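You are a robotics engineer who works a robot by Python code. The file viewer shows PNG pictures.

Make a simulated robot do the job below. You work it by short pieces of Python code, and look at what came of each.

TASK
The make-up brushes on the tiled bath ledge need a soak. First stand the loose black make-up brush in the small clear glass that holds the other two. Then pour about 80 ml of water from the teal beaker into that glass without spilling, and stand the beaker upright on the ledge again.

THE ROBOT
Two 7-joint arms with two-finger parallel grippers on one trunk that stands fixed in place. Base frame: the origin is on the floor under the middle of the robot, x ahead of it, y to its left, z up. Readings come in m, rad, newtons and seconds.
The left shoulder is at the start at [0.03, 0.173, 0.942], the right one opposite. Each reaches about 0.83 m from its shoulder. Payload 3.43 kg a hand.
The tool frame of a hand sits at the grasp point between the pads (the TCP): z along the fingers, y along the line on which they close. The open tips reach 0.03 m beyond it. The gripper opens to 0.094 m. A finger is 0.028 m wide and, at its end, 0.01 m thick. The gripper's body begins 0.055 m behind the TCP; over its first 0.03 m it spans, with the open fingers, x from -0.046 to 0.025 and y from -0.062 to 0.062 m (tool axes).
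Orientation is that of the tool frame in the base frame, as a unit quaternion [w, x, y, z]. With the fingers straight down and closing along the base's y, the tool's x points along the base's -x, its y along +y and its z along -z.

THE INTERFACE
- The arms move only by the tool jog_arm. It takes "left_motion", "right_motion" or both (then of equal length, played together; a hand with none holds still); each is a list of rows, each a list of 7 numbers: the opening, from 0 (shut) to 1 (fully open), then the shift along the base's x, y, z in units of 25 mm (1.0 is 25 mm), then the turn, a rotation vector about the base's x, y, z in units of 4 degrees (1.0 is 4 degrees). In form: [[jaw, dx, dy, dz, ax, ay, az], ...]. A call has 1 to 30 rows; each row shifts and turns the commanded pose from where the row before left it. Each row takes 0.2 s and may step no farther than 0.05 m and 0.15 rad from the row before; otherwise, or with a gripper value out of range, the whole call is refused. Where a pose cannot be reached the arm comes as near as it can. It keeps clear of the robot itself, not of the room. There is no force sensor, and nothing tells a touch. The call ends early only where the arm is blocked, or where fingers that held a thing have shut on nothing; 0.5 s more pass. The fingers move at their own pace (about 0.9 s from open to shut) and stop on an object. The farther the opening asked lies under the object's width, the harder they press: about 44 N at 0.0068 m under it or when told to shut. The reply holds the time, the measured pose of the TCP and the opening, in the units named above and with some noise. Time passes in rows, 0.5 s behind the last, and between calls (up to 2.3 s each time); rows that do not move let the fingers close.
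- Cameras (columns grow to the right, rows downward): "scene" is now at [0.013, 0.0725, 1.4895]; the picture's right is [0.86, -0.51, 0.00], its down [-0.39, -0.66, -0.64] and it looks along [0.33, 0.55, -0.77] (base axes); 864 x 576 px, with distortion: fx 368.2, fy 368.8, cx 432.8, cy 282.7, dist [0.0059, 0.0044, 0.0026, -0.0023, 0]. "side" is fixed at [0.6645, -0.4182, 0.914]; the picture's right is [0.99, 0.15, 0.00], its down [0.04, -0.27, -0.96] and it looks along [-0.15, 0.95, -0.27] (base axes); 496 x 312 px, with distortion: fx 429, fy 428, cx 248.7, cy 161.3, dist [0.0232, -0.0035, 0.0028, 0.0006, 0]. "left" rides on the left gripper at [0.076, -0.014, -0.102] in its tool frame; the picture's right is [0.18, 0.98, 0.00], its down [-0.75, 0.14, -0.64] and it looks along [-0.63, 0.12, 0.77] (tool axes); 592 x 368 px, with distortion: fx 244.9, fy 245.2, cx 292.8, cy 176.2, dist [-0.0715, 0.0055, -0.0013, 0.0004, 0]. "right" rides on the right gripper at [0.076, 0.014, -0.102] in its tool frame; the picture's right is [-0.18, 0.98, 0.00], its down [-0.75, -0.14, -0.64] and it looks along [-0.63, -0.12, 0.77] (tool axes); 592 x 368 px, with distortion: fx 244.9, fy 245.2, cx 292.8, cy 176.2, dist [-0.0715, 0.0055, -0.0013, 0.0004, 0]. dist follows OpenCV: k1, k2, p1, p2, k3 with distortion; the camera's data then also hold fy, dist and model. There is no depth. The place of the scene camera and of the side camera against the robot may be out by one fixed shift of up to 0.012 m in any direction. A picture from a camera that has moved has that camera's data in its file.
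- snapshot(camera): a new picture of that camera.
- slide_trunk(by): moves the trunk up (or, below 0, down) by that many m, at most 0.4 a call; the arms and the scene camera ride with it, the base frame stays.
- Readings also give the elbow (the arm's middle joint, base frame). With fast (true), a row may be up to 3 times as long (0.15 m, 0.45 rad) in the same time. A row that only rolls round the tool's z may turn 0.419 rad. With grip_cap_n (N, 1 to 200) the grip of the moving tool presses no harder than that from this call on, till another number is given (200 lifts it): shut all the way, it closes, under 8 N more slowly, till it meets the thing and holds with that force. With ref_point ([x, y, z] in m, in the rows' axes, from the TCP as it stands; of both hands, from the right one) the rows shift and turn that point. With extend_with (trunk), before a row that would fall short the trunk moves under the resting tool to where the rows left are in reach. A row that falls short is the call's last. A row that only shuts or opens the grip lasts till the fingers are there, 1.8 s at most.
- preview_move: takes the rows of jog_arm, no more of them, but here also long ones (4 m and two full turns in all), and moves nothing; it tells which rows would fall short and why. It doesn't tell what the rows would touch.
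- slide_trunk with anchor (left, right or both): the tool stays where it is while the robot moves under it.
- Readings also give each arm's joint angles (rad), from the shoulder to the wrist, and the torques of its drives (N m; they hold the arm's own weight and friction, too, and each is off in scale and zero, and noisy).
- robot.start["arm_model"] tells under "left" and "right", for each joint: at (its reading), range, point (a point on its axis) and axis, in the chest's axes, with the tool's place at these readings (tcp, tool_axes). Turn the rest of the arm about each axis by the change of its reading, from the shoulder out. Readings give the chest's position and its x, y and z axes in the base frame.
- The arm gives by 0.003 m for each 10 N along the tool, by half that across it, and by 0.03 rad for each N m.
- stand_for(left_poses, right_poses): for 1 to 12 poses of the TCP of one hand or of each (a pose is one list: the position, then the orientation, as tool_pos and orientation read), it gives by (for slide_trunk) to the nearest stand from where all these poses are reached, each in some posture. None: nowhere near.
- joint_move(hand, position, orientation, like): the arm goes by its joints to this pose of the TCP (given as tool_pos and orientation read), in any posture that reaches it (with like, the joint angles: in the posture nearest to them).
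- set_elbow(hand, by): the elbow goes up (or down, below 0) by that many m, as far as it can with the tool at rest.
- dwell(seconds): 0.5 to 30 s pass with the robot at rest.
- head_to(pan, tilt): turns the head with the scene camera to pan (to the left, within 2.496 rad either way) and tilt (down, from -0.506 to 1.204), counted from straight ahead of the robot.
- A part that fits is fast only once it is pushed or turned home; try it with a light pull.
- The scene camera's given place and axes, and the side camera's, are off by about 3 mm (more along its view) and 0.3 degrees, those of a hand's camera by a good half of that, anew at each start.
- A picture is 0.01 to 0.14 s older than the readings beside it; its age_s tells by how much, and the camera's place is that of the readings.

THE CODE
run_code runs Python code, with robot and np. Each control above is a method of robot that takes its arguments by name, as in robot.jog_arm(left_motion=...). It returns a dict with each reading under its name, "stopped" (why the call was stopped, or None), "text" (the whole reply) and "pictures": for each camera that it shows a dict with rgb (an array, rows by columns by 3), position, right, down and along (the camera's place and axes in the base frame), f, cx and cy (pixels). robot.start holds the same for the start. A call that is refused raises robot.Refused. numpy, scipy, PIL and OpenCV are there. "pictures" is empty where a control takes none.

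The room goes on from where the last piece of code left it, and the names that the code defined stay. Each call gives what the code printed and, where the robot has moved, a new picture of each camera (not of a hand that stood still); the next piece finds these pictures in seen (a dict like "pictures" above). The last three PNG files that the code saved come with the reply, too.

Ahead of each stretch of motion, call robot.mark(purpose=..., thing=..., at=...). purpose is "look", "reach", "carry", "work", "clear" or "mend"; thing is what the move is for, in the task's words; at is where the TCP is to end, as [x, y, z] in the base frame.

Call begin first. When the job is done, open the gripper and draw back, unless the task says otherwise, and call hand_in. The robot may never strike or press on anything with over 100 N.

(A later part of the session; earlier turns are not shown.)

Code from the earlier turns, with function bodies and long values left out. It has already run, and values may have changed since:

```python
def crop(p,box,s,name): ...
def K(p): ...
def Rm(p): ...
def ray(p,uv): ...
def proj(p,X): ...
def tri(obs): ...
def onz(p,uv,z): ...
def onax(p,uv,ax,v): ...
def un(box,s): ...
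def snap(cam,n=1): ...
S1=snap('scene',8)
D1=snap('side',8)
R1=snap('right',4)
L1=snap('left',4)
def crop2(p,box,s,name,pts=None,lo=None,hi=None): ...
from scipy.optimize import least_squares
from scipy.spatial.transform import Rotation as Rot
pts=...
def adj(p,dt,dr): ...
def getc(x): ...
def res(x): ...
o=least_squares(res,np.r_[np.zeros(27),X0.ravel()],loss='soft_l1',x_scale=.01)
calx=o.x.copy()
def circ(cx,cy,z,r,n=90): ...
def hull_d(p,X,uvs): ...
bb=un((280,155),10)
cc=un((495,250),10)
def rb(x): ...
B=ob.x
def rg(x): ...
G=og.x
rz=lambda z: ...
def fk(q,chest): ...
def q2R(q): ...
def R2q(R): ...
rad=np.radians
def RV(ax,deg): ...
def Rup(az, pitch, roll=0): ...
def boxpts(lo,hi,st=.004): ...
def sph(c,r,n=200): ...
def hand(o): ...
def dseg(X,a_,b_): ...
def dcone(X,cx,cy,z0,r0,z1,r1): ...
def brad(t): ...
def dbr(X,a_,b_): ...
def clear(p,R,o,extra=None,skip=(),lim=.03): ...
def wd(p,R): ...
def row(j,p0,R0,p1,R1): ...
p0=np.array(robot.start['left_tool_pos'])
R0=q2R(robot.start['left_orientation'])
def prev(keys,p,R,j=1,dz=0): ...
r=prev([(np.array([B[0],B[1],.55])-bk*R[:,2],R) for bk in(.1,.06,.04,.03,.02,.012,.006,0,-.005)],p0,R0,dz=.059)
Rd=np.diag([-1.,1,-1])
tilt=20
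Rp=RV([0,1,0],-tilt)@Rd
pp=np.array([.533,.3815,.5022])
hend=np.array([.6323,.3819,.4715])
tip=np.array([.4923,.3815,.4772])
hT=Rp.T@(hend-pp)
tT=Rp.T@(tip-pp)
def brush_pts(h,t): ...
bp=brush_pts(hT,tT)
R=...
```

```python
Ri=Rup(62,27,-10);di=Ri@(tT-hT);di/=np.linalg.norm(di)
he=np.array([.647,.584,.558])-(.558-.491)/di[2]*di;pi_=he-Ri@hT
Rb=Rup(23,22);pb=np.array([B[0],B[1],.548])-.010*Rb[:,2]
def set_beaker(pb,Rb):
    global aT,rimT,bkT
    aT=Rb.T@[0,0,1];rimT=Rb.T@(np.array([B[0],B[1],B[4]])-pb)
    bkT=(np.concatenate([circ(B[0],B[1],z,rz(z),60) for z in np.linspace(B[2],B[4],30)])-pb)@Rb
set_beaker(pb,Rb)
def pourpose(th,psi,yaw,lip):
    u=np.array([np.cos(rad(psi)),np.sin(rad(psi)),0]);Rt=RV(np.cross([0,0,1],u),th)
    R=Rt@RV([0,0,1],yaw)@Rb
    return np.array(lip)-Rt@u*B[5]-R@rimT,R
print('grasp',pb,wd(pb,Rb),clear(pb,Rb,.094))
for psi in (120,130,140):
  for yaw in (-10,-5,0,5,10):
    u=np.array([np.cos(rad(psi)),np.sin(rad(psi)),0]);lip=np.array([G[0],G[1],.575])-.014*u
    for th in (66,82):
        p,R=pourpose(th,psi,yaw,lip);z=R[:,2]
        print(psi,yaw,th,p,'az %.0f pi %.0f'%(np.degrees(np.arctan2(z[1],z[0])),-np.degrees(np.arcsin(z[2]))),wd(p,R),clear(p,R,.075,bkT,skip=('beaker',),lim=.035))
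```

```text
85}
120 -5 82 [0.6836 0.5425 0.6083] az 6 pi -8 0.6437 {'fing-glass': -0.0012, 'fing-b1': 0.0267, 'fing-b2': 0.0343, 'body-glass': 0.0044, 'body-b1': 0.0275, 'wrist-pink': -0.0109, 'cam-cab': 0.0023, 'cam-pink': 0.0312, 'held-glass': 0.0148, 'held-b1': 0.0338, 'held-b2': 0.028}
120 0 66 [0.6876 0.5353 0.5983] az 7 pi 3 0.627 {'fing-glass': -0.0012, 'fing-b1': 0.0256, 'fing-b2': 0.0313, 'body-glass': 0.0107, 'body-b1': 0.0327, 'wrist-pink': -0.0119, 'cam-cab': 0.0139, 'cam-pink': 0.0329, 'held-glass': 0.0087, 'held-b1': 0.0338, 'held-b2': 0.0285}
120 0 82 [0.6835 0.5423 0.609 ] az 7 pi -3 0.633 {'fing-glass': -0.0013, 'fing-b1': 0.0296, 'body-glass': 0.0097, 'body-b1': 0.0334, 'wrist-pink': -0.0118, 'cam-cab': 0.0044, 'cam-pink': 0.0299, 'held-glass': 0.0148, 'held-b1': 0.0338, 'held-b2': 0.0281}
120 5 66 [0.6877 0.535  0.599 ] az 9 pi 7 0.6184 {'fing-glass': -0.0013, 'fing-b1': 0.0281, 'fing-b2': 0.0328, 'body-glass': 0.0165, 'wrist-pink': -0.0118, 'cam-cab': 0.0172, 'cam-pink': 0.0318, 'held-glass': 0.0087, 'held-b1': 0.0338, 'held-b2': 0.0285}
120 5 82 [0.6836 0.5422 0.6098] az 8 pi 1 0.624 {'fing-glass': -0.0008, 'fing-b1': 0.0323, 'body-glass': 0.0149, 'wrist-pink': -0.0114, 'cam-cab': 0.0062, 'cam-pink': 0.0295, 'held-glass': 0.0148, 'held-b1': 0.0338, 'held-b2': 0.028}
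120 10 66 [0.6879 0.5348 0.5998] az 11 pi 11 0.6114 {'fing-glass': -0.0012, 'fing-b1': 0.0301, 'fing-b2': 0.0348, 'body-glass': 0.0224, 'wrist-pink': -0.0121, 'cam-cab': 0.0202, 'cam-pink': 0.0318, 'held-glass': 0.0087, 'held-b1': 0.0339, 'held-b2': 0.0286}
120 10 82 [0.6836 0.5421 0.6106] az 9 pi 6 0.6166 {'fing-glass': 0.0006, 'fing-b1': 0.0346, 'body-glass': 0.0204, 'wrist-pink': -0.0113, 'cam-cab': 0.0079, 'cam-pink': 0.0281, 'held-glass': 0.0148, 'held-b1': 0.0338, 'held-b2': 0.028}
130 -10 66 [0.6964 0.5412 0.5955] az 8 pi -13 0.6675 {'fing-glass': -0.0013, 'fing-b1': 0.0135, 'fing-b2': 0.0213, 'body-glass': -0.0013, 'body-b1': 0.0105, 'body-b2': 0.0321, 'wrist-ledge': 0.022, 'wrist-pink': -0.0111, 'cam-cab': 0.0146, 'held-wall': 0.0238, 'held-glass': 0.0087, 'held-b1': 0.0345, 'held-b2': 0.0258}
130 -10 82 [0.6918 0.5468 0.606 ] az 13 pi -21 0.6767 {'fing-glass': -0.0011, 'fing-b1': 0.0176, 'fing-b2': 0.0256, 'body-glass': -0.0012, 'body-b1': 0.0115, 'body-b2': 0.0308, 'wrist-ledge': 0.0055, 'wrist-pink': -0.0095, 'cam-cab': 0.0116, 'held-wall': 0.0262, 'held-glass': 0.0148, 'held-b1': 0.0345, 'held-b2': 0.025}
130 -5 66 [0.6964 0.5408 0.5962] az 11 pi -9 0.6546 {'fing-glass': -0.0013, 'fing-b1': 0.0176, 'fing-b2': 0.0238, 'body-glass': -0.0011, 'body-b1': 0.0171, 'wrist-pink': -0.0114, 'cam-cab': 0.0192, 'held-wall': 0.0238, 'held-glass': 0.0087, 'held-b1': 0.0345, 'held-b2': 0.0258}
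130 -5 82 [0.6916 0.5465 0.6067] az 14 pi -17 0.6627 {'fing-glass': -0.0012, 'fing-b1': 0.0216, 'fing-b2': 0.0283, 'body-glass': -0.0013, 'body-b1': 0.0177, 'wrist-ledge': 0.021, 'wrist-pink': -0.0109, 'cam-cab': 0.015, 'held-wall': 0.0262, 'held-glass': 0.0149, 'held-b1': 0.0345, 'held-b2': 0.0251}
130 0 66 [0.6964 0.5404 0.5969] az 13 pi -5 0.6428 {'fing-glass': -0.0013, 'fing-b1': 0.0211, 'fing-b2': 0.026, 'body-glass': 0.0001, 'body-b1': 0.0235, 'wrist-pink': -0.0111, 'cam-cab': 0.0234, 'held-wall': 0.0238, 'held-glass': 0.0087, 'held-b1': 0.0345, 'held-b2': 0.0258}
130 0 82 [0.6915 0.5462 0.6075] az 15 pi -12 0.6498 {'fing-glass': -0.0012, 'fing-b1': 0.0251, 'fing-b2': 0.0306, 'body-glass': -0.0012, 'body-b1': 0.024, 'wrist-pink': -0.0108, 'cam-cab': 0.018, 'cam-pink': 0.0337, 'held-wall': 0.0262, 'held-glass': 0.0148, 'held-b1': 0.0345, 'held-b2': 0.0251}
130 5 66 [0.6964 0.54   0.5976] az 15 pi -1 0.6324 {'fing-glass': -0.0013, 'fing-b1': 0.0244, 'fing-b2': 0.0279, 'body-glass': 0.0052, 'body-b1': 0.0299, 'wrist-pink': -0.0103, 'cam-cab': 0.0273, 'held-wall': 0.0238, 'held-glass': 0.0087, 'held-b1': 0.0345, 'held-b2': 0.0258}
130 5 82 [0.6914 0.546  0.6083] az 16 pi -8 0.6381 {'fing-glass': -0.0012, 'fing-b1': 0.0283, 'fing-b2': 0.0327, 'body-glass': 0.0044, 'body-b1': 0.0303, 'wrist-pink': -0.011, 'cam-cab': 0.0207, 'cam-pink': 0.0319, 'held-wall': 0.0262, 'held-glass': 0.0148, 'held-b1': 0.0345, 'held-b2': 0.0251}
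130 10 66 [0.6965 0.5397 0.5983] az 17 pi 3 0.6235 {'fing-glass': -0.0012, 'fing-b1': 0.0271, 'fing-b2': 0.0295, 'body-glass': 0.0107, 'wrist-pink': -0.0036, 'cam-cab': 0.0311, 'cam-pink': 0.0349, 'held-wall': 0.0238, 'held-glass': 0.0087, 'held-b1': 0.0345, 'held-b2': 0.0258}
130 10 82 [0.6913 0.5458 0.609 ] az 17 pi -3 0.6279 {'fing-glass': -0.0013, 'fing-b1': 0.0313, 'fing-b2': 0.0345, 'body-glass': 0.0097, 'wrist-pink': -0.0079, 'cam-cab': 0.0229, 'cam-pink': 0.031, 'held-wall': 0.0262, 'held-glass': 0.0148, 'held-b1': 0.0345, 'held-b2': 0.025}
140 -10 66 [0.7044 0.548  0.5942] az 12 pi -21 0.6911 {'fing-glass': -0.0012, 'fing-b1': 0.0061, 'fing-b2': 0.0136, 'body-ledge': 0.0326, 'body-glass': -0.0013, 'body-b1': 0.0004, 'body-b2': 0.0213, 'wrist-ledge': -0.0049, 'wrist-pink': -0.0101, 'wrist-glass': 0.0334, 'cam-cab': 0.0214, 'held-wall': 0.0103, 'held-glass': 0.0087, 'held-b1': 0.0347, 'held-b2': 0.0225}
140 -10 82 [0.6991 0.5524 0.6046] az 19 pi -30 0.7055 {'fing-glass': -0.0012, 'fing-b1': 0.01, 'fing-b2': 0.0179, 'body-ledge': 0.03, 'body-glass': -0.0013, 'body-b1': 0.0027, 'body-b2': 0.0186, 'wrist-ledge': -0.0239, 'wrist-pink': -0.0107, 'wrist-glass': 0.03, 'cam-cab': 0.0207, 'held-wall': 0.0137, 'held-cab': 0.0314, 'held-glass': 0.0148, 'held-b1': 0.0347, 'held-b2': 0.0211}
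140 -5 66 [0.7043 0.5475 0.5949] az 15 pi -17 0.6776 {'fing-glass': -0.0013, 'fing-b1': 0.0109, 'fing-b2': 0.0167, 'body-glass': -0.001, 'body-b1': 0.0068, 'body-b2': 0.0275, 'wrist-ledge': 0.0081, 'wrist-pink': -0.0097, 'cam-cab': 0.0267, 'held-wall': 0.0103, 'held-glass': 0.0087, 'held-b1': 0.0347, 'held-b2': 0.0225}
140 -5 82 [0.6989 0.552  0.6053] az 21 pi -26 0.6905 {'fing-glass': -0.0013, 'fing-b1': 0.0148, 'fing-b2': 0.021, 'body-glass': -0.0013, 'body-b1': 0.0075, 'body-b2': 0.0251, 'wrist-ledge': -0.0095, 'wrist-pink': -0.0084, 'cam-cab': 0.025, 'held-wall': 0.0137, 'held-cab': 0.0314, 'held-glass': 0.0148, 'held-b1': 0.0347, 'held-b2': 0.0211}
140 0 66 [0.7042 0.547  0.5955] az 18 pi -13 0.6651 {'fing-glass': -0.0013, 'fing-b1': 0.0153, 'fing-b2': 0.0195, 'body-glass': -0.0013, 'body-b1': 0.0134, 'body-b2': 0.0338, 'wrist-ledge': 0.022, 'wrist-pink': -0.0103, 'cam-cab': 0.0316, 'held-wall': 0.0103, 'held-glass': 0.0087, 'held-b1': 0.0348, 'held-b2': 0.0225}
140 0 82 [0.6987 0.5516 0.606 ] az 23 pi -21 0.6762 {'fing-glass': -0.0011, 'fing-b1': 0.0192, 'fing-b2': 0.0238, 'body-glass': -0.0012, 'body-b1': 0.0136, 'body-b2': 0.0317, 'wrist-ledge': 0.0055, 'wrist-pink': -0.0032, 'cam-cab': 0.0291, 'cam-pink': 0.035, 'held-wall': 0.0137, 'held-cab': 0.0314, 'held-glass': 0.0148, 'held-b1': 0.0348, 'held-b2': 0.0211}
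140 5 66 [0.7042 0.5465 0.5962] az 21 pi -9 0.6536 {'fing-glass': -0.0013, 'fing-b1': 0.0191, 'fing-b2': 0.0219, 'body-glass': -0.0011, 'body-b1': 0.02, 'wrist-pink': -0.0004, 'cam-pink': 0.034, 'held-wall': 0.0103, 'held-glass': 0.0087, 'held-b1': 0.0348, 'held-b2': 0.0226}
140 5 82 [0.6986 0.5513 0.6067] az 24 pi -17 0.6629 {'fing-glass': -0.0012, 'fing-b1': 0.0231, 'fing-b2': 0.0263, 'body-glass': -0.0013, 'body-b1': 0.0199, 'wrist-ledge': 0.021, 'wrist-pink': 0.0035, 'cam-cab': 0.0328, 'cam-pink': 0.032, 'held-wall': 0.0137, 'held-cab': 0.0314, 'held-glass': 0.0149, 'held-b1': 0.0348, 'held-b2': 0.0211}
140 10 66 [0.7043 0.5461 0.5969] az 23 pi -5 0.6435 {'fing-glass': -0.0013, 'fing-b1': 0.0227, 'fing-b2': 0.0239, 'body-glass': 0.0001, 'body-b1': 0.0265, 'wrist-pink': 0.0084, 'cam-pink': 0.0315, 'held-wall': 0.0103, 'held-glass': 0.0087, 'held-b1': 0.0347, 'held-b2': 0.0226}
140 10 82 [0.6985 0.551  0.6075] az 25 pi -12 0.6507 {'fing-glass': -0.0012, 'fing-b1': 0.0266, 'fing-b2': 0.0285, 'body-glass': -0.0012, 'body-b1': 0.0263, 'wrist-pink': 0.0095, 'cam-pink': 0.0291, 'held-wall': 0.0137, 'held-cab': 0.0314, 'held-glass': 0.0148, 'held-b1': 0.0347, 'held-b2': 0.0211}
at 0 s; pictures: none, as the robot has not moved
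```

```python
for gz,gp in((.545,22),(.536,22),(.54,16)):
  Rb=Rup(21,gp);pb=np.array([B[0],B[1],gz])-.012*Rb[:,2];set_beaker(pb,Rb)
  print('grasp',gz,gp,pb,wd(pb,Rb),clear(pb,Rb,.094))
  for psi in (145,155):
   for spin in (24,34):
    yaw=psi-21-90+spin
    u=np.array([np.cos(rad(psi)),np.sin(rad(psi)),0])
    for th,lz in ((66,.588),(82,.580)):
        lip=np.array([G[0],G[1],lz])-.014*u
        p,R=pourpose(th,psi,yaw,lip);z=R[:,2]
        cl=clear(p,R,2*rz(gz),bkT,skip=('beaker',),lim=.026)
        print(' ',psi,spin,th,'az %.0f pi %.0f'%(np.degrees(np.arctan2(z[1],z[0])),-np.degrees(np.arcsin(z[2]))),wd(p,R),{k:round(v*1000) for k,v in cl.items()})
```

```text
grasp 0.545 22 [0.733  0.4268 0.5495] 0.6122 {'fing-wall': 0.0177, 'fing-beaker': 0.0087, 'body-beaker': 0.0172}
  145 24 66 az 42 pi 30 0.6257 {'fing-glass': 7, 'held-wall': 5, 'held-glass': 21, 'held-b2': 21}
  145 24 82 az 34 pi 25 0.612 {'fing-glass': 9, 'cam-pink': 24, 'held-wall': 9, 'held-glass': 20, 'held-b2': 19}
  145 34 66 az 45 pi 39 0.6394 {'fing-glass': 8, 'held-wall': 5, 'held-glass': 21, 'held-b2': 21}
  145 34 82 az 34 pi 34 0.6205 {'fing-glass': 10, 'held-wall': 9, 'held-glass': 20, 'held-b2': 19}
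  155 24 66 az 52 pi 30 0.6471 {'fing-glass': 7, 'held-wall': -4, 'held-cab': 26, 'held-glass': 21, 'held-b2': 17}
  155 24 82 az 44 pi 25 0.6271 {'fing-glass': 9, 'held-wall': 2, 'held-cab': 22, 'held-glass': 20, 'held-b2': 14}
  155 34 66 az 55 pi 39 0.661 {'fing-glass': 8, 'held-wall': -4, 'held-cab': 26, 'held-glass': 21, 'held-b2': 17}
  155 34 82 az 44 pi 34 0.6346 {'fing-glass': 10, 'held-wall': 2, 'held-cab': 22, 'held-glass': 20, 'held-b2': 14}
grasp 0.536 22 [0.733  0.4268 0.5405] 0.6161 {'fing-wall': 0.0177, 'fing-beaker': 0.0094, 'body-beaker': 0.0138}
  145 24 66 az 42 pi 30 0.6307 {'fing-glass': 11, 'held-wall': 5, 'held-glass': 21, 'held-b2': 21}
  145 24 82 az 34 pi 25 0.6163 {'fing-glass': 16, 'held-wall': 9, 'held-glass': 20, 'held-b2': 19}
  145 34 66 az 45 pi 39 0.6443 {'fing-glass': 12, 'held-wall': 5, 'held-glass': 21, 'held-b2': 21}
  145 34 82 az 34 pi 34 0.6248 {'fing-glass': 18, 'held-wall': 9, 'held-glass': 20, 'held-b2': 19}
  155 24 66 az 52 pi 30 0.6534 {'fing-glass': 11, 'held-wall': -4, 'held-cab': 26, 'held-glass': 21, 'held-b2': 17}
  155 24 82 az 44 pi 25 0.633 {'fing-glass': 16, 'held-wall': 2, 'held-cab': 22, 'held-glass': 20, 'held-b2': 14}
  155 34 66 az 55 pi 39 0.6672 {'fing-glass': 12, 'held-wall': -4, 'held-cab': 26, 'held-glass': 21, 'held-b2': 17}
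  155 34 82 az 44 pi 34 0.6404 {'fing-glass': 18, 'held-wall': 2, 'held-cab': 22, 'held-glass': 20, 'held-b2': 14}
grasp 0.54 16 [0.7326 0.4267 0.5433] 0.6172 {'fing-wall': 0.0184, 'fing-beaker': 0.0093, 'body-beaker': 0.0181}
  145 24 66 az 49 pi 28 0.6352 {'fing-glass': 8, 'held-wall': 5, 'held-glass': 21, 'held-b2': 21}
  145 24 82 az 41 pi 25 0.6187 {'fing-glass': 12, 'held-wall': 9, 'held-glass': 20, 'held-b2': 19}
  145 34 66 az 53 pi 37 0.6491 {'fing-glass': 9, 'held-wall': 5, 'held-glass': 21, 'held-b2': 21}
  145 34 82 az 41 pi 35 0.6275 {'fing-glass': 13, 'held-wall': 9, 'held-glass': 20, 'held-b2': 19}
  155 24 66 az 59 pi 28 0.6614 {'fing-glass': 8, 'held-wall': -4, 'held-cab': 26, 'held-glass': 21, 'held-b2': 17}
  155 24 82 az 51 pi 25 0.6393 {'fing-glass': 12, 'held-wall': 2, 'held-cab': 22, 'held-glass': 20, 'held-b2': 14}
  155 34 66 az 63 pi 37 0.6755 {'fing-glass': 9, 'held-wall': -4, 'held-cab': 26, 'held-glass': 21, 'held-b2': 17}
  155 34 82 az 51 pi 35 0.6469 {'fing-glass': 13, 'held-wall': 2, 'held-cab': 22, 'held-glass': 20, 'held-b2': 14}
at 0 s; pictures: none, as the robot has not moved
```

```python
for gz,gp in((.538,22),(.54,17),(.54,13)):
  Rb=Rup(21,gp);pb=np.array([B[0],B[1],gz])-.013*Rb[:,2];set_beaker(pb,Rb)
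  print('grasp',gz,gp,pb,wd(pb,Rb),clear(pb,Rb,.094))
  for psi in (128,133,138):
   for spin in (18,24):
    yaw=psi-21-90+spin
    u=np.array([np.cos(rad(psi)),np.sin(rad(psi)),0])
    for th,lz in ((64,.586),(82,.576)):
        lip=np.array([G[0],G[1],lz])-.014*u
        p,R=pourpose(th,psi,yaw,lip);z=R[:,2]
        cl=clear(p,R,2*rz(gz),bkT,skip=('beaker',),lim=.03)
        print(' ',psi,spin,th,'az %.0f pi %.0f'%(np.degrees(np.arctan2(z[1],z[0])),-np.degrees(np.arcsin(z[2]))),wd(p,R),{k:round(v*1000) for k,v in cl.items()})
```

```text
grasp 0.538 22 [0.7322 0.4265 0.5429] 0.6142 {'fing-wall': 0.0186, 'fing-beaker': 0.0093, 'body-beaker': 0.0155}
  128 18 64 az 25 pi 25 0.6013 {'fing-glass': 8, 'held-wall': 27, 'held-glass': 18, 'held-b2': 28}
  128 18 82 az 17 pi 20 0.6011 {'fing-glass': 9, 'wrist-pink': -1, 'held-wall': 29, 'held-glass': 16, 'held-b2': 26}
  128 24 64 az 27 pi 30 0.6045 {'fing-glass': 8, 'held-wall': 27, 'held-glass': 18, 'held-b2': 28}
  128 24 82 az 17 pi 25 0.6023 {'fing-glass': 13, 'wrist-pink': 6, 'held-wall': 29, 'held-glass': 16, 'held-b2': 26}
  133 18 64 az 30 pi 25 0.6066 {'fing-glass': 8, 'held-wall': 19, 'held-glass': 18, 'held-b2': 26}
  133 18 82 az 22 pi 20 0.6028 {'fing-glass': 9, 'wrist-pink': 13, 'cam-pink': 27, 'held-wall': 22, 'held-glass': 16, 'held-b2': 24}
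  133 24 64 az 32 pi 30 0.6106 {'fing-glass': 8, 'held-wall': 19, 'held-glass': 18, 'held-b2': 26}
  133 24 82 az 22 pi 25 0.6042 {'fing-glass': 13, 'wrist-pink': 17, 'cam-pink': 29, 'held-wall': 22, 'held-glass': 16, 'held-b2': 24}
  138 18 64 az 35 pi 25 0.6136 {'fing-glass': 8, 'held-wall': 13, 'held-glass': 18, 'held-b2': 24}
  138 18 82 az 27 pi 20 0.6062 {'fing-glass': 9, 'wrist-pink': 27, 'cam-pink': 26, 'held-wall': 16, 'held-glass': 16, 'held-b2': 22}
  138 24 64 az 37 pi 30 0.6183 {'fing-glass': 8, 'held-wall': 13, 'held-glass': 18, 'held-b2': 24}
  138 24 82 az 27 pi 25 0.6077 {'fing-glass': 13, 'cam-pink': 28, 'held-wall': 16, 'held-glass': 16, 'held-b2': 22}
grasp 0.54 17 [0.7318 0.4264 0.5438] 0.6155 {'fing-wall': 0.0192, 'fing-beaker': 0.0093, 'body-beaker': 0.0185}
  128 18 64 az 30 pi 23 0.5997 {'fing-glass': 6, 'held-wall': 27, 'held-glass': 18, 'held-b2': 28}
  128 18 82 az 23 pi 19 0.5973 {'fing-glass': 9, 'wrist-pink': 15, 'cam-pink': 22, 'held-wall': 29, 'held-glass': 16, 'held-b2': 26}
  128 24 64 az 32 pi 29 0.6031 {'fing-glass': 5, 'held-wall': 27, 'held-glass': 18, 'held-b2': 28}
  128 24 82 az 23 pi 25 0.5985 {'fing-glass': 10, 'wrist-pink': 20, 'cam-pink': 24, 'held-wall': 29, 'held-glass': 16, 'held-b2': 26}
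  133 18 64 az 35 pi 23 0.6068 {'fing-glass': 6, 'held-wall': 19, 'held-glass': 18, 'held-b2': 26}
  133 18 82 az 28 pi 19 0.6008 {'fing-glass': 9, 'wrist-pink': 29, 'cam-pink': 20, 'held-wall': 22, 'held-glass': 16, 'held-b2': 24}
  133 24 64 az 37 pi 29 0.611 {'fing-glass': 5, 'held-wall': 19, 'held-glass': 18, 'held-b2': 26}
  133 24 82 az 28 pi 25 0.6022 {'fing-glass': 10, 'cam-pink': 23, 'held-wall': 22, 'held-glass': 16, 'held-b2': 24}
  138 18 64 az 40 pi 23 0.6156 {'fing-glass': 6, 'held-wall': 13, 'held-glass': 18, 'held-b2': 24}
  138 18 82 az 33 pi 19 0.6061 {'fing-glass': 9, 'cam-pink': 21, 'held-wall': 16, 'held-glass': 16, 'held-b2': 22}
  138 24 64 az 42 pi 29 0.6204 {'fing-glass': 5, 'held-wall': 13, 'held-glass': 18, 'held-b2': 24}
  138 24 82 az 33 pi 25 0.6076 {'fing-glass': 10, 'cam-pink': 23, 'held-wall': 16, 'held-glass': 16, 'held-b2': 22}
grasp 0.54 13 [0.7316 0.4263 0.5429] 0.6189 {'fing-wall': 0.0198, 'fing-beaker': 0.0093, 'body-beaker': 0.021}
  128 18 64 az 34 pi 22 0.6006 {'fing-glass': 6, 'cam-pink': 28, 'held-wall': 27, 'held-glass': 18, 'held-b2': 28}
  128 18 82 az 27 pi 19 0.596 {'fing-glass': 9, 'wrist-pink': 29, 'cam-pink': 17, 'held-wall': 29, 'held-glass': 16, 'held-b2': 26}
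  128 24 64 az 36 pi 27 0.604 {'fing-glass': 5, 'held-wall': 27, 'held-glass': 18, 'held-b2': 28}
  128 24 82 az 27 pi 25 0.5973 {'fing-glass': 10, 'cam-pink': 20, 'held-wall': 29, 'held-glass': 16, 'held-b2': 26}
  133 18 64 az 39 pi 22 0.6092 {'fing-glass': 6, 'held-wall': 19, 'held-glass': 18, 'held-b2': 26}
  133 18 82 az 32 pi 19 0.6012 {'fing-glass': 9, 'cam-pink': 17, 'held-wall': 22, 'held-glass': 16, 'held-b2': 24}
  133 24 64 az 41 pi 27 0.6134 {'fing-glass': 5, 'held-wall': 19, 'held-glass': 18, 'held-b2': 26}
  133 24 82 az 32 pi 25 0.6026 {'fing-glass': 10, 'cam-pink': 20, 'held-wall': 22, 'held-glass': 16, 'held-b2': 24}
  138 18 64 az 44 pi 22 0.6194 {'fing-glass': 6, 'held-wall': 13, 'held-glass': 18, 'held-b2': 24}
  138 18 82 az 37 pi 19 0.6081 {'fing-glass': 9, 'cam-pink': 20, 'held-wall': 16, 'held-glass': 16, 'held-b2': 22}
  138 24 64 az 46 pi 27 0.6243 {'fing-glass': 5, 'held-wall': 13, 'held-glass': 18, 'held-b2': 24}
  138 24 82 az 37 pi 25 0.6097 {'fing-glass': 10, 'cam-pink': 23, 'held-wall': 16, 'held-glass': 16, 'held-b2': 22}
at 0 s; pictures: none, as the robot has not moved
```

```python
print(np.abs(Rup(0,70,-180)-Rp).max(), np.degrees(Rot.from_matrix(Ri@Rp.T).as_rotvec()),np.degrees(Rot.from_matrix(Ri@Rp.T).magnitude()))
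def slerp(Ra,Rb_,t): return Rot.from_rotvec(Rot.from_matrix(Rb_@Ra.T).as_rotvec()*t).as_matrix()@Ra
for t in np.linspace(0,1,6):
    R=slerp(Rp,Ri,t);print(round(t,1),'z',R[:,2],'x',R[:,0],'handle',R@hT)
Rb=Rup(22,20);pb=np.array([B[0],B[1],.538])-.013*Rb[:,2];set_beaker(pb,Rb)
psi=133;yaw=psi-22-90+22;u=np.array([np.cos(rad(psi)),np.sin(rad(psi)),0])
lipat=lambda z,off=.014:np.array([G[0],G[1],z])-off*u
pre_i=pi_+.095*di
keys=[(pp+[-.02,0,.07],Rp),(pp,Rp),(pp+[0,0,.08],Rp)]
for t in(.25,.5,.75,1): keys.append(((pp+[0,0,.14])*(1-t)+pre_i*t,slerp(Rp,Ri,t)))
keys+=[(pi_,Ri),(pi_-.05*Ri[:,2],Ri),([.63,.44,.6],Rup(40,22)),(pb-.08*Rb[:,2],Rb),(pb,Rb),(pb+[-.005,0,.04],Rb)]
keys+=[pourpose(30,psi,yaw*.5,lipat(.62,.06)+[0,-.03,0]),pourpose(60,psi,yaw,lipat(.59)),pourpose(70,psi,yaw,lipat(.584)),pourpose(85,psi,yaw,lipat(.576))]
for k in keys:print(np.array(k[0]),wd(np.array(k[0]),k[1]))
print(prev(keys,p0,R0,dz=.059)['text'])
```

```text
1.6653345369377348e-16 [ 82.3479  44.2093 -84.5408] 126.02686389418156
0.0 z [ 0.342   0.     -0.9397] x [-0.9397  0.     -0.342 ] handle [ 0.0993  0.0004 -0.0307]
0.2 z [ 0.2222  0.1923 -0.9559] x [-0.9252  0.3508 -0.1445] handle [ 0.0907 -0.0166 -0.048 ]
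0.4 z [ 0.1663  0.405  -0.8991] x [-0.7825  0.6091  0.1296] handle [ 0.0755 -0.0247 -0.067 ]
0.6 z [ 0.185   0.5976 -0.7801] x [-0.5385  0.7257  0.4282] handle [ 0.0565 -0.0224 -0.0843]
0.8 z [ 0.2747  0.7335 -0.6217] x [-0.2399  0.6784  0.6944] handle [ 0.0375 -0.0101 -0.0964]
1.0 z [ 0.4183  0.7867 -0.454 ] x [0.0566 0.4763 0.8775] handle [ 0.022   0.0098 -0.1011]
[0.513  0.3815 0.5722] 0.4757
[0.533  0.3815 0.5022] 0.5144
[0.533  0.3815 0.5822] 0.4908
[0.5553 0.4306 0.653 ] 0.526
[0.5776 0.4798 0.6639] 0.5524
[0.5998 0.5289 0.6747] 0.5636
[0.6221 0.578  0.6856] 0.5698
[0.6325 0.5645 0.5921] 0.5976
[0.6116 0.5251 0.6148] 0.5578
[0.63 0.44 0.6 ] 0.5182
[0.6624 0.3981 0.5698] 0.5356
[0.7321 0.4263 0.5424] 0.615
[0.7271 0.4263 0.5824] 0.5941
[0.736  0.4672 0.6066] 0.6111
[0.7064 0.5302 0.6091] 0.6108
[0.7036 0.5332 0.6124] 0.6059
[0.6974 0.5399 0.6167] 0.6015
every row is in reach
at 0 s; pictures: scene, side
```

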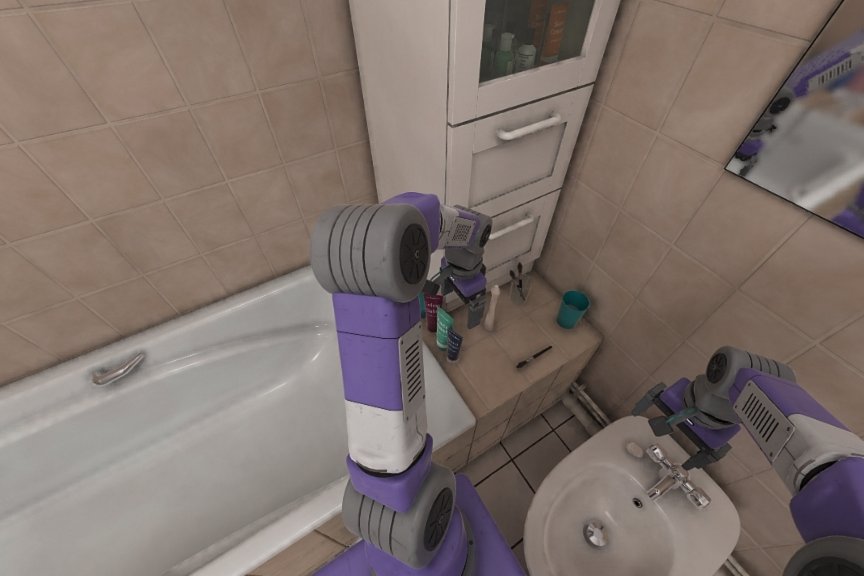

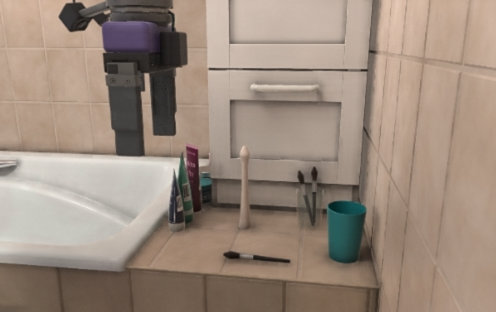

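```python
from scipy.interpolate import PchipInterpolator, CubicSpline
from scipy.spatial.transform import RotationSpline
def path(keys,n,ease=True):
    ps=np.array([k[0] for k in keys],float);Rs=Rot.from_matrix(np.array([k[1] for k in keys]))
    d=np.hypot(np.linalg.norm(np.diff(ps,axis=0),axis=1),.2*(Rs[1:]*Rs[:-1].inv()).magnitude())
    s=np.r_[0,np.cumsum(d)];s/=s[-1]
    t=np.arange(1,n+1)/n
    if ease:
        v=np.minimum(1,np.minimum(np.arange(n)+.7,n-np.arange(n)-.3)/max(1,min(3,n/3)));t=np.cumsum(v)/v.sum()
    f=PchipInterpolator(s,ps);g=RotationSpline(s,Rs)
    t=np.clip(t,0,1)
    return list(zip(f(t),g(t).as_matrix()))
def torows(poses,p,R,j):
    js=np.broadcast_to(j,len(poses));rows=[]
    for (p1,R1),jj in zip(poses,js): rows.append(row(jj,p,R,p1,R1));p,R=p1,R1
    return rows
def pclear(poses,o,extra=None,skip=(),lim=.03):
    out={}
    for i,(p,R) in enumerate(poses):
        for k,v in clear(p,R,o,extra,skip,lim).items():
            if k not in out or v<out[k][0]: out[k]=(v,i)
    return out
def go(poses,j,**kw):
    global cp,cR,last
    rows=torows(poses,cp,cR,j)
    last=robot.jog_arm(left_motion=rows,**kw)
    cp,cR=np.array(poses[-1][0]),poses[-1][1]
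    rep();return last
def rep():
    global mp,mR
    mp=np.array(last['left_tool_pos']);mR=q2R(last['left_orientation'])
    print('t',last['time'],'stopped',last['stopped'],'pos',mp,'err',mp-cp,'rot err deg',np.degrees(Rot.from_matrix(mR@cR.T).as_rotvec()),'open',last['left_opening'],'\n q',last['left_joint angles'],'tq',last['left_joint torques'],'elbow',last['left_elbow'],'chest',last['chest position'])
prepick=pp+[-.014,0,.05]
robot.mark(purpose='reach',thing='loose black make-up brush',at=pp.tolist())
last=robot.slide_trunk(by=-.059);print(last['text'])
cp=np.array(last['left_tool_pos']);cR=q2R(last['left_orientation'])
ps=path([(cp,cR),([.47,.39,.67],slerp(cR,Rp,.6)),(prepick,Rp)],12)
cl=pclear(ps,.094,lim=.06);print(cl)
if min(v[0] for v in cl.values())>.03:
    go(ps,np.linspace(1,.42,12));print(last['text'])
```

```text
time: 1.3
left_tool_pos: [0.3166, 0.4555, 0.7872]
left_orientation: [0.001, 0.0, 1.0, 0.002]
left_opening: 0.0941
left_joint angles: [0.567, 0.168, -0.113, 1.908, -0.332, 0.869, -0.487]
left_joint torques: [-1.89, -7.4, 1.9, -5.68, -0.03, -0.15, 0.11]
left_elbow: [0.1025, 0.3312, 1.1585]
right_tool_pos: [0.479, 0.0457, 0.768]
right_orientation: [0.001, 0.0, 1.0, 0.0]
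right_opening: 0.0941
right_joint angles: [-0.606, 0.857, -0.185, 1.47, -0.204, 0.995, 0.599]
right_joint torques: [-4.32, -14.03, 1.78, -5.13, 0.06, -0.08, 0.14]
right_elbow: [0.2528, -0.098, 1.108]
trunk travel left (down, up): [0.0, 0.41]
chest position: [0.0012, -0.0, 0.883]
chest axes: [[1.0, 0.0, 0.0001], [0.0, 1.0, 0.0], [-0.0001, 0.0, 1.0]]
head pan, tilt: [1.035, 0.88]
{'fing-ledge': (0.0512, 11)}
t 4.3 stopped None pos [0.5193 0.3818 0.5516] err [ 0.0003  0.0003 -0.0006] rot err deg [-0.2257  0.077  -0.0398] open 0.0389 
 q [0.48, 0.942, -0.068, 1.573, -0.363, 0.168, -0.225] tq [-4.62, -11.7, 3.11, -4.74, 0.02, -0.45, -0.01] elbow [0.278, 0.3539, 0.9898] chest [0.0013, 0.0001, 0.8829]
time: 4.3
left_tool_pos: [0.5193, 0.3818, 0.5516]
left_orientation: [0.173, 0.0, 0.985, -0.002]
left_opening: 0.0389
left_joint angles: [0.48, 0.942, -0.068, 1.573, -0.363, 0.168, -0.225]
left_joint torques: [-4.62, -11.7, 3.11, -4.74, 0.02, -0.45, -0.01]
left_elbow: [0.278, 0.3539, 0.9898]
right_tool_pos: [0.4795, 0.0464, 0.7674]
right_orientation: [0.0, 0.0, 1.0, 0.0]
right_opening: 0.0941
right_joint angles: [-0.604, 0.859, -0.185, 1.471, -0.204, 0.993, 0.599]
right_joint torques: [-4.54, -14.53, 1.83, -5.47, 0.0, -0.01, 0.15]
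right_elbow: [0.2527, -0.1007, 1.1061]
left joints allow a turn about the tool's z of: [3.491, -4.538]
trunk travel left (down, up): [0.0, 0.41]
chest position: [0.0013, 0.0001, 0.8829]
chest axes: [[1.0, 0.0, 0.0], [0.0, 1.0, -0.0001], [0.0, 0.0001, 1.0]]
head pan, tilt: [1.035, 0.88]
at 4 s; pictures: scene, right, left, side
```

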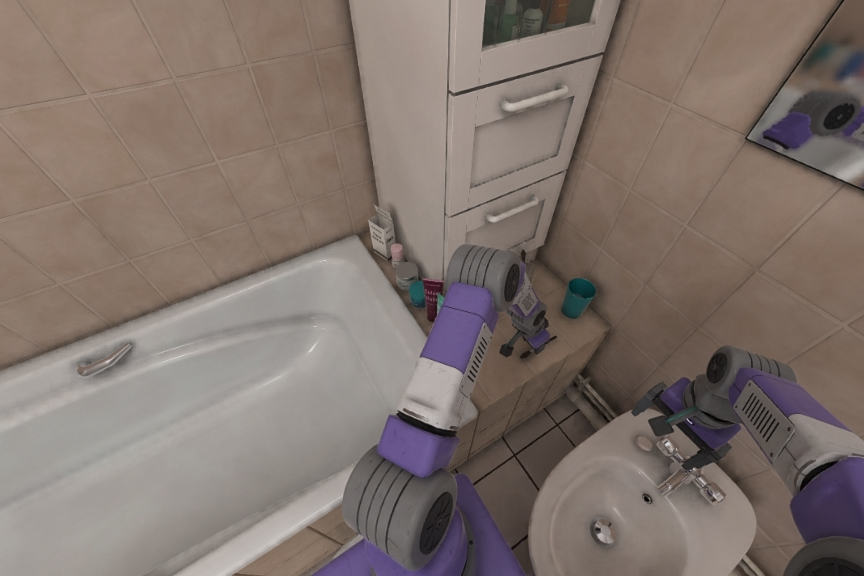

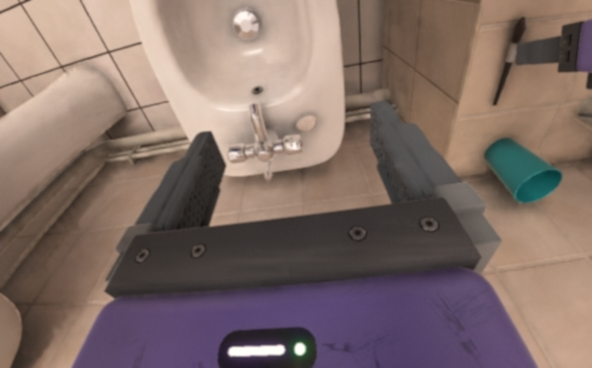

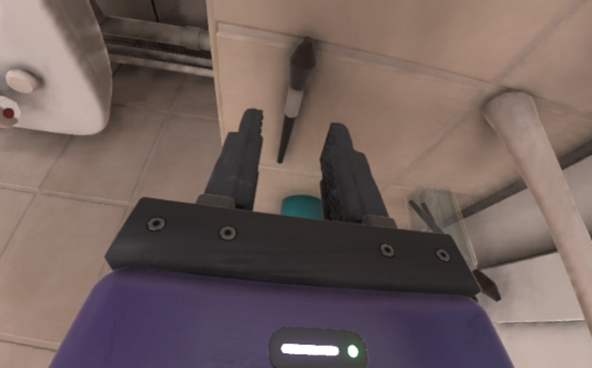

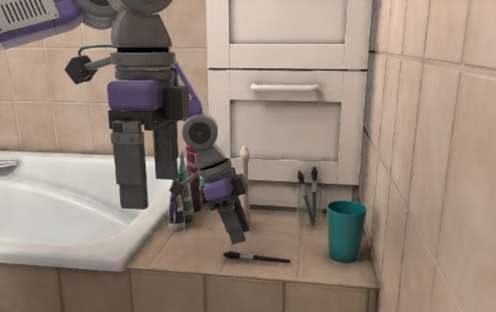

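```python
def cal(p,k):
    i='SDRL'.index(k);x=calx
    if k=='L': return p
    return adj(p,x[3+6*i:6+6*i]+(x[:3] if k in'SD' else 0),x[6+6*i:9+6*i])
def snapavg(cam,n):
    ps=[robot.snapshot(camera=cam)['pictures'][cam] for i in range(n)]
    p=dict(ps[-1]);p['f32']=np.mean([q['rgb'] for q in ps],0);p['rgb']=np.clip(p['f32']+.5,0,255).astype(np.uint8)
    for k in('position','right','down','along'):p[k]=np.mean([q[k] for q in ps],0)
    p['sd']=np.std([q['position'] for q in ps],0)
    return p
L2=snapavg('left',4);D2r=snapavg('side',4);D2=cal(D2r,'D');R2r=snapavg('right',4);R2=cal(R2r,'R')
print(L2['sd'])
def tips(p,R,o):
    h=o/2
    e=np.concatenate([boxpts([-.014,s*h,.03],[.014,s*h,.03],.002) for s in(1,-1)]+[boxpts([-.014,s*(h+.01),.03],[.014,s*(h+.01),.03],.002) for s in(1,-1)])
    return e@R.T+p
Xs=o.x[27:].reshape(-1,3)
ov=[(Xs[:8],(255,255,0)),(tips(mp,mR,.0389),(255,0,0)),(circ(G[0],G[1],B[2],G[2]),(0,0,255)),(circ(G[0],G[1],G[3],G[4]),(0,0,255)),(Xs[8:10],(255,255,0))]
crop2(L2,(230,20,380,180),6,'a.png',ov)
crop2(D2,(205,215,305,280),10,'b.png',ov)
crop2(L2,(380,60,592,320),4,'c.png',ov)
```

```text
[0. 0. 0.]
at 4 s; pictures: a.png, b.png, c.png
```

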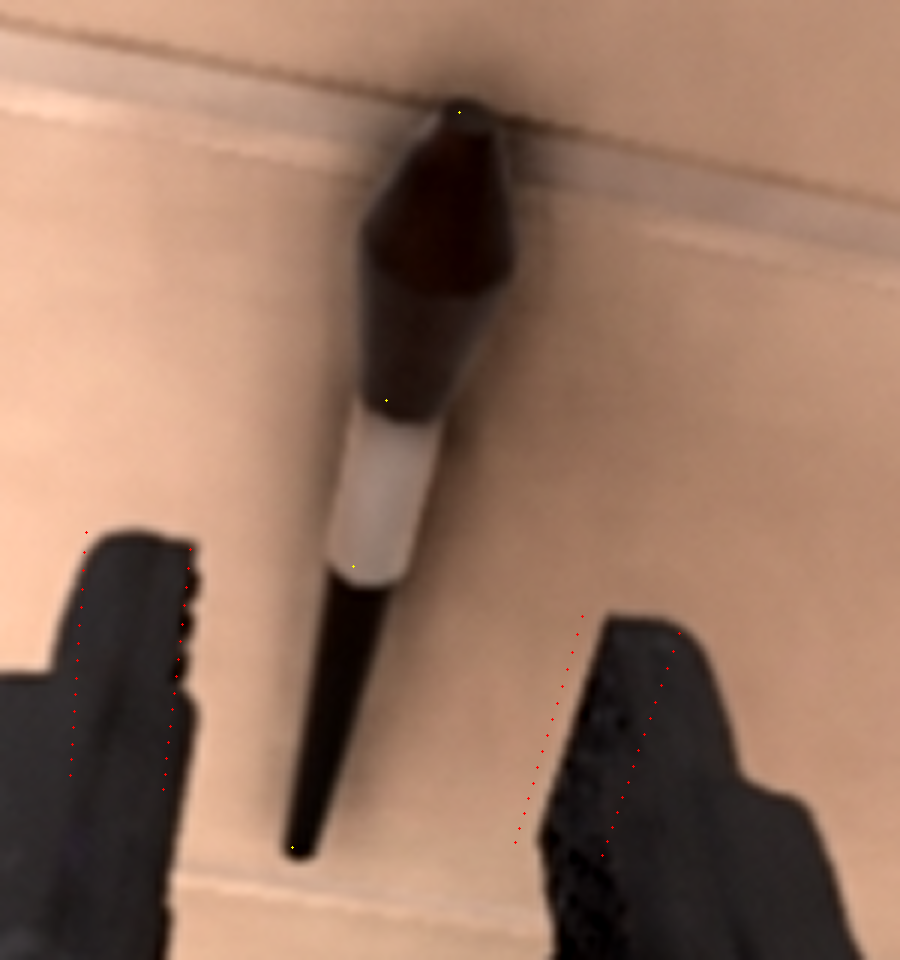

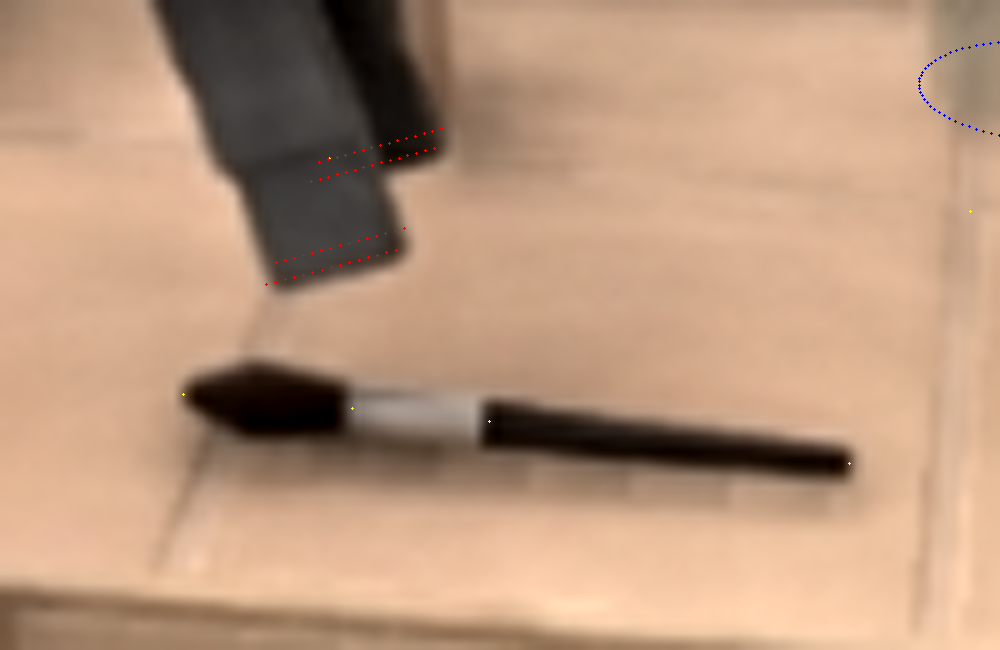

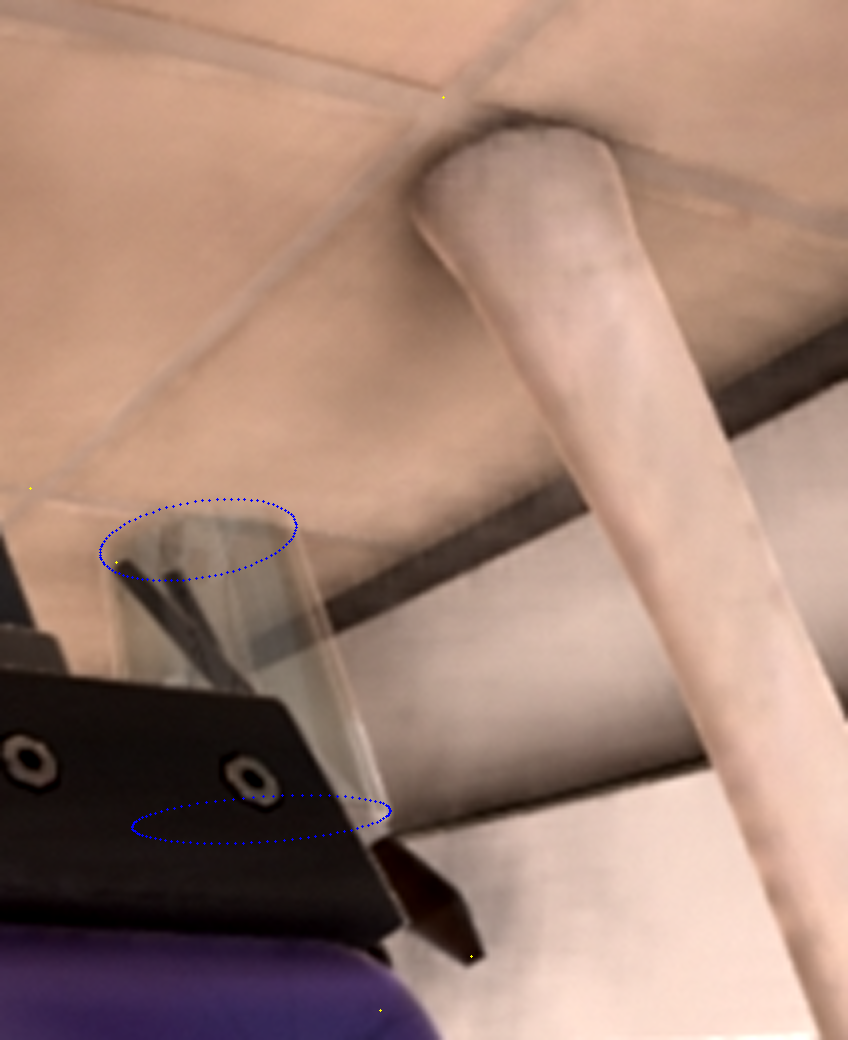

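```python
l2=un((230,20),6);d2=un((205,215),10);l3=un((380,60),4)
views={'S':(S1,'S'),'D':(D1,'D'),'R':(R1,'R'),'L':(L1,'L'),'L2':(L2,'L'),'R2':(R2r,'R')}
pts2={k:list(v) for k,v in pts.items() if k not in('t1','f1','f2')}
pts2['hend'].append(('L2',l2(300,851)));pts2['tip'].append(('L2',l2(465,116)))
pts2['bend'].append(('L2',l3(124,565)));pts2['x2'].append(('L2',l3(442,108)));pts2['x1'].append(('L2',l3(35,492)));pts2['b1'].append(('L2',l3(476,961)))
pts2['b2e']=[('S',cc(260,462)),('D',bb(340,690)),('L2',l3(172,573))]
known=[]
def kn(view,pl,uv,p,R,sd=.7): known.append((view,R@np.array(pl)+p,uv,sd))
h=.0389/2+.001
kn('L2',[.014,-h,.03],l2(195,543),mp,mR,1.2);kn('L2',[.014,h,.03],l2(609,614),mp,mR,1.2);kn('L2',[-.014,h,.03],l2(540,838),mp,mR,1.2)
kn('D',[0,-h-.009,.03],d2(341,277),mp,mR,.3);kn('D',[-.014,h,.03],d2(446,156),mp,mR,.5)
s6=un((40,0),6);pr=np.array(robot.start['right_tool_pos'])
kn('D',[0,-.056,.03],s6(545,935),pr,Rd,1.2);kn('D',[0,.048,.03],s6(747,813),pr,Rd,1.2)
def calv(p,k,x):
    i='SDRL'.index(k);dt=x[3+6*i:6+6*i];dr=x[6+6*i:9+6*i]
    if k in'SD': return adj(p,dt+x[:3],dr)
    M=Rm(p).T;return adj(p,M@dt,M@dr)
def BA():
    global calx,XP,CV
    names=list(pts2);vn=[v for v in views if views[v][1] in'LR']
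    X0=np.array([tri([(views[k][0],uv) for k,uv in pts2[n]])[0] for n in names]);n0=27+6*len(vn)
    def cs_(x):
        cs={v:calv(p,k,x) for v,(p,k) in views.items()}
        for i,v in enumerate(vn): cs[v]=adj(cs[v],x[27+6*i:30+6*i],x[30+6*i:33+6*i])
        return cs
    def res(x):
        cs=cs_(x);X=x[n0:].reshape(-1,3);r=[x[:3]/0.006,(x[27:n0].reshape(-1,6)/([.0004]*3+[.0012]*3)).ravel()]
        for i,k in enumerate('SDRL'):
            s=1 if k in'SD' else .6
            r+=[x[3+6*i:6+6*i]/(.002*s),x[6+6*i:9+6*i]/(np.radians(.2)*s)]
        for n,Xi in zip(names,X):
            for k,uv in pts2[n]: r.append((proj(cs[k],Xi)[0]-uv)/(.4 if n[0]!='x' else 1))
        for v,Xk,uv,sd in known:r.append((proj(cs[v],Xk)[0]-uv)/sd)
        return np.concatenate(r)
    oo=least_squares(res,np.r_[np.zeros(n0),X0.ravel()],loss='soft_l1',x_scale=.01)
    calx=oo.x[:27];CV=cs_(oo.x);XP=dict(zip(names,oo.x[n0:].reshape(-1,3)))
    print(calx[:3],'\n',calx[3:].reshape(4,6))
    for n in names: print(n,XP[n],[(k,np.round(proj(CV[k],XP[n])[0]-uv,1).tolist()) for k,uv in pts2[n]])
    print([(v,np.round(proj(CV[v],Xk)[0]-uv,1).tolist()) for v,Xk,uv,sd in known])
BA()
def cal(p,k): return calv(p,k,calx)
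C=CV
ob=least_squares(rb,B,diff_step=1e-3);print('beaker',ob.x)
for w0,w1,xx in((l2(361,238),l2(516,264),.507),(l2(350,410),l2(444,428),.5285),(l2(328,560),l2(406,574),.557),(l2(284,845),l2(317,851),.632)):
    A=onz(CV['L2'],w0,.477);Bb=onz(CV['L2'],w1,.477);print(A,Bb,np.linalg.norm(A-Bb))
```

```text
[ 0.0035 -0.0025 -0.0038] 
 [[ 0.0015  0.0001 -0.0007  0.0019  0.     -0.0021]
 [-0.001  -0.0004  0.0003  0.0012 -0.0006 -0.0024]
 [-0.0001 -0.0001 -0.0005 -0.0001  0.002  -0.0007]
 [-0.0012  0.0003 -0.0005 -0.0007  0.     -0.0004]]
hend [0.6309 0.3815 0.4753] [('S', [-0.6, 0.0]), ('D', [0.1, -0.0]), ('R', [0.1, 0.2]), ('L', [-0.0, -0.1]), ('L2', [-0.1, -0.0])]
tip [0.4912 0.3807 0.4801] [('S', [-0.0, -0.0]), ('D', [0.2, -0.5]), ('R', [-0.4, -0.1]), ('L', [0.1, 0.0]), ('L2', [0.0, -0.0])]
ptop [0.5102 0.545  0.6772] [('S', [0.3, 0.3]), ('D', [-0.0, -0.1]), ('L', [0.2, -0.0])]
bend [0.6756 0.5635 0.4763] [('S', [-0.2, -0.1]), ('D', [-0.2, 0.5]), ('R', [0.2, -0.1]), ('L', [0.1, 0.9]), ('L2', [-0.3, -0.0])]
x1 [0.6508 0.5189 0.4687] [('S', [-0.2, -0.5]), ('D', [-0.1, 0.4]), ('R', [0.5, 0.4]), ('L', [-0.6, -0.5]), ('L2', [-0.0, -0.1])]
x2 [0.4987 0.5187 0.4712] [('S', [-0.0, 0.1]), ('D', [0.5, 0.3]), ('L', [-0.9, 1.0]), ('L2', [0.3, -0.2])]
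b1 [0.6369 0.6198 0.5986] [('S', [-0.1, 0.1]), ('D', [0.1, 0.4]), ('L2', [0.0, 0.1])]
b2 [0.6743 0.6233 0.611 ] [('S', [-0.0, 0.0]), ('D', [0.0, -0.0])]
t3 [0.3776 0.6161 0.6485] [('S', [0.7, -0.3]), ('D', [-0.0, 0.0]), ('L', [0.1, -0.2])]
b2e [0.6784 0.5842 0.4748] [('S', [0.1, -0.0]), ('D', [0.1, -0.7]), ('L2', [-0.0, -0.2])]
[('L2', [0.3, 0.4]), ('L2', [-0.3, 0.3]), ('L2', [-0.4, 0.4]), ('D', [0.0, 0.0]), ('D', [-0.2, 0.0]), ('D', [-1.1, 0.3]), ('D', [-0.8, 0.0])]
beaker [0.7416 0.4299 0.4703 0.0308 0.5832 0.0396]
[0.5087 0.3729 0.477 ] [0.5082 0.39   0.477 ] 0.017099224743809774
[0.5318 0.3754 0.477 ] [0.5319 0.387  0.477 ] 0.011660039162554526
[0.5573 0.3763 0.477 ] [0.5573 0.3871 0.477 ] 0.010794509641360335
[0.6272 0.3785 0.477 ] [0.6275 0.3844 0.477 ] 0.00592832311324559
at 4 s; pictures: none, as the robot has not moved
```

```python
B=ob.x.copy()
pp=np.array([.5325,.381,.5052])
robot.mark(purpose='reach',thing='loose black make-up brush',at=pp.tolist())
ps=path([(cp,cR),(pp,Rp)],6)
go(ps+[(pp,Rp)],[.42,.38,.34,.3,.3,.3,0],grip_cap_n=20)
L3=snapavg('left',2);D3=snapavg('side',3)
ov=[(tips(mp,mR,last['left_opening']),(255,0,0))]
crop2(cal(L3,'L'),(220,20,380,220),5,'a.png',ov)
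crop2(cal(D3,'D'),(205,215,305,280),10,'b.png',ov)
```

```text
t 7.2 stopped None pos [0.5319 0.3812 0.5044] err [-0.0006  0.0002 -0.0008] rot err deg [ 0.0398  0.4157 -0.2258] open 0.0101 
 q [0.497, 1.089, -0.063, 1.428, -0.365, 0.164, -0.232] tq [-4.6, -11.26, 2.47, -4.29, -0.06, -0.66, 0.05] elbow [0.294, 0.353, 0.9444] chest [0.0011, -0.0001, 0.8829]
at 7 s; pictures: scene, left, side, a.png, b.png
```

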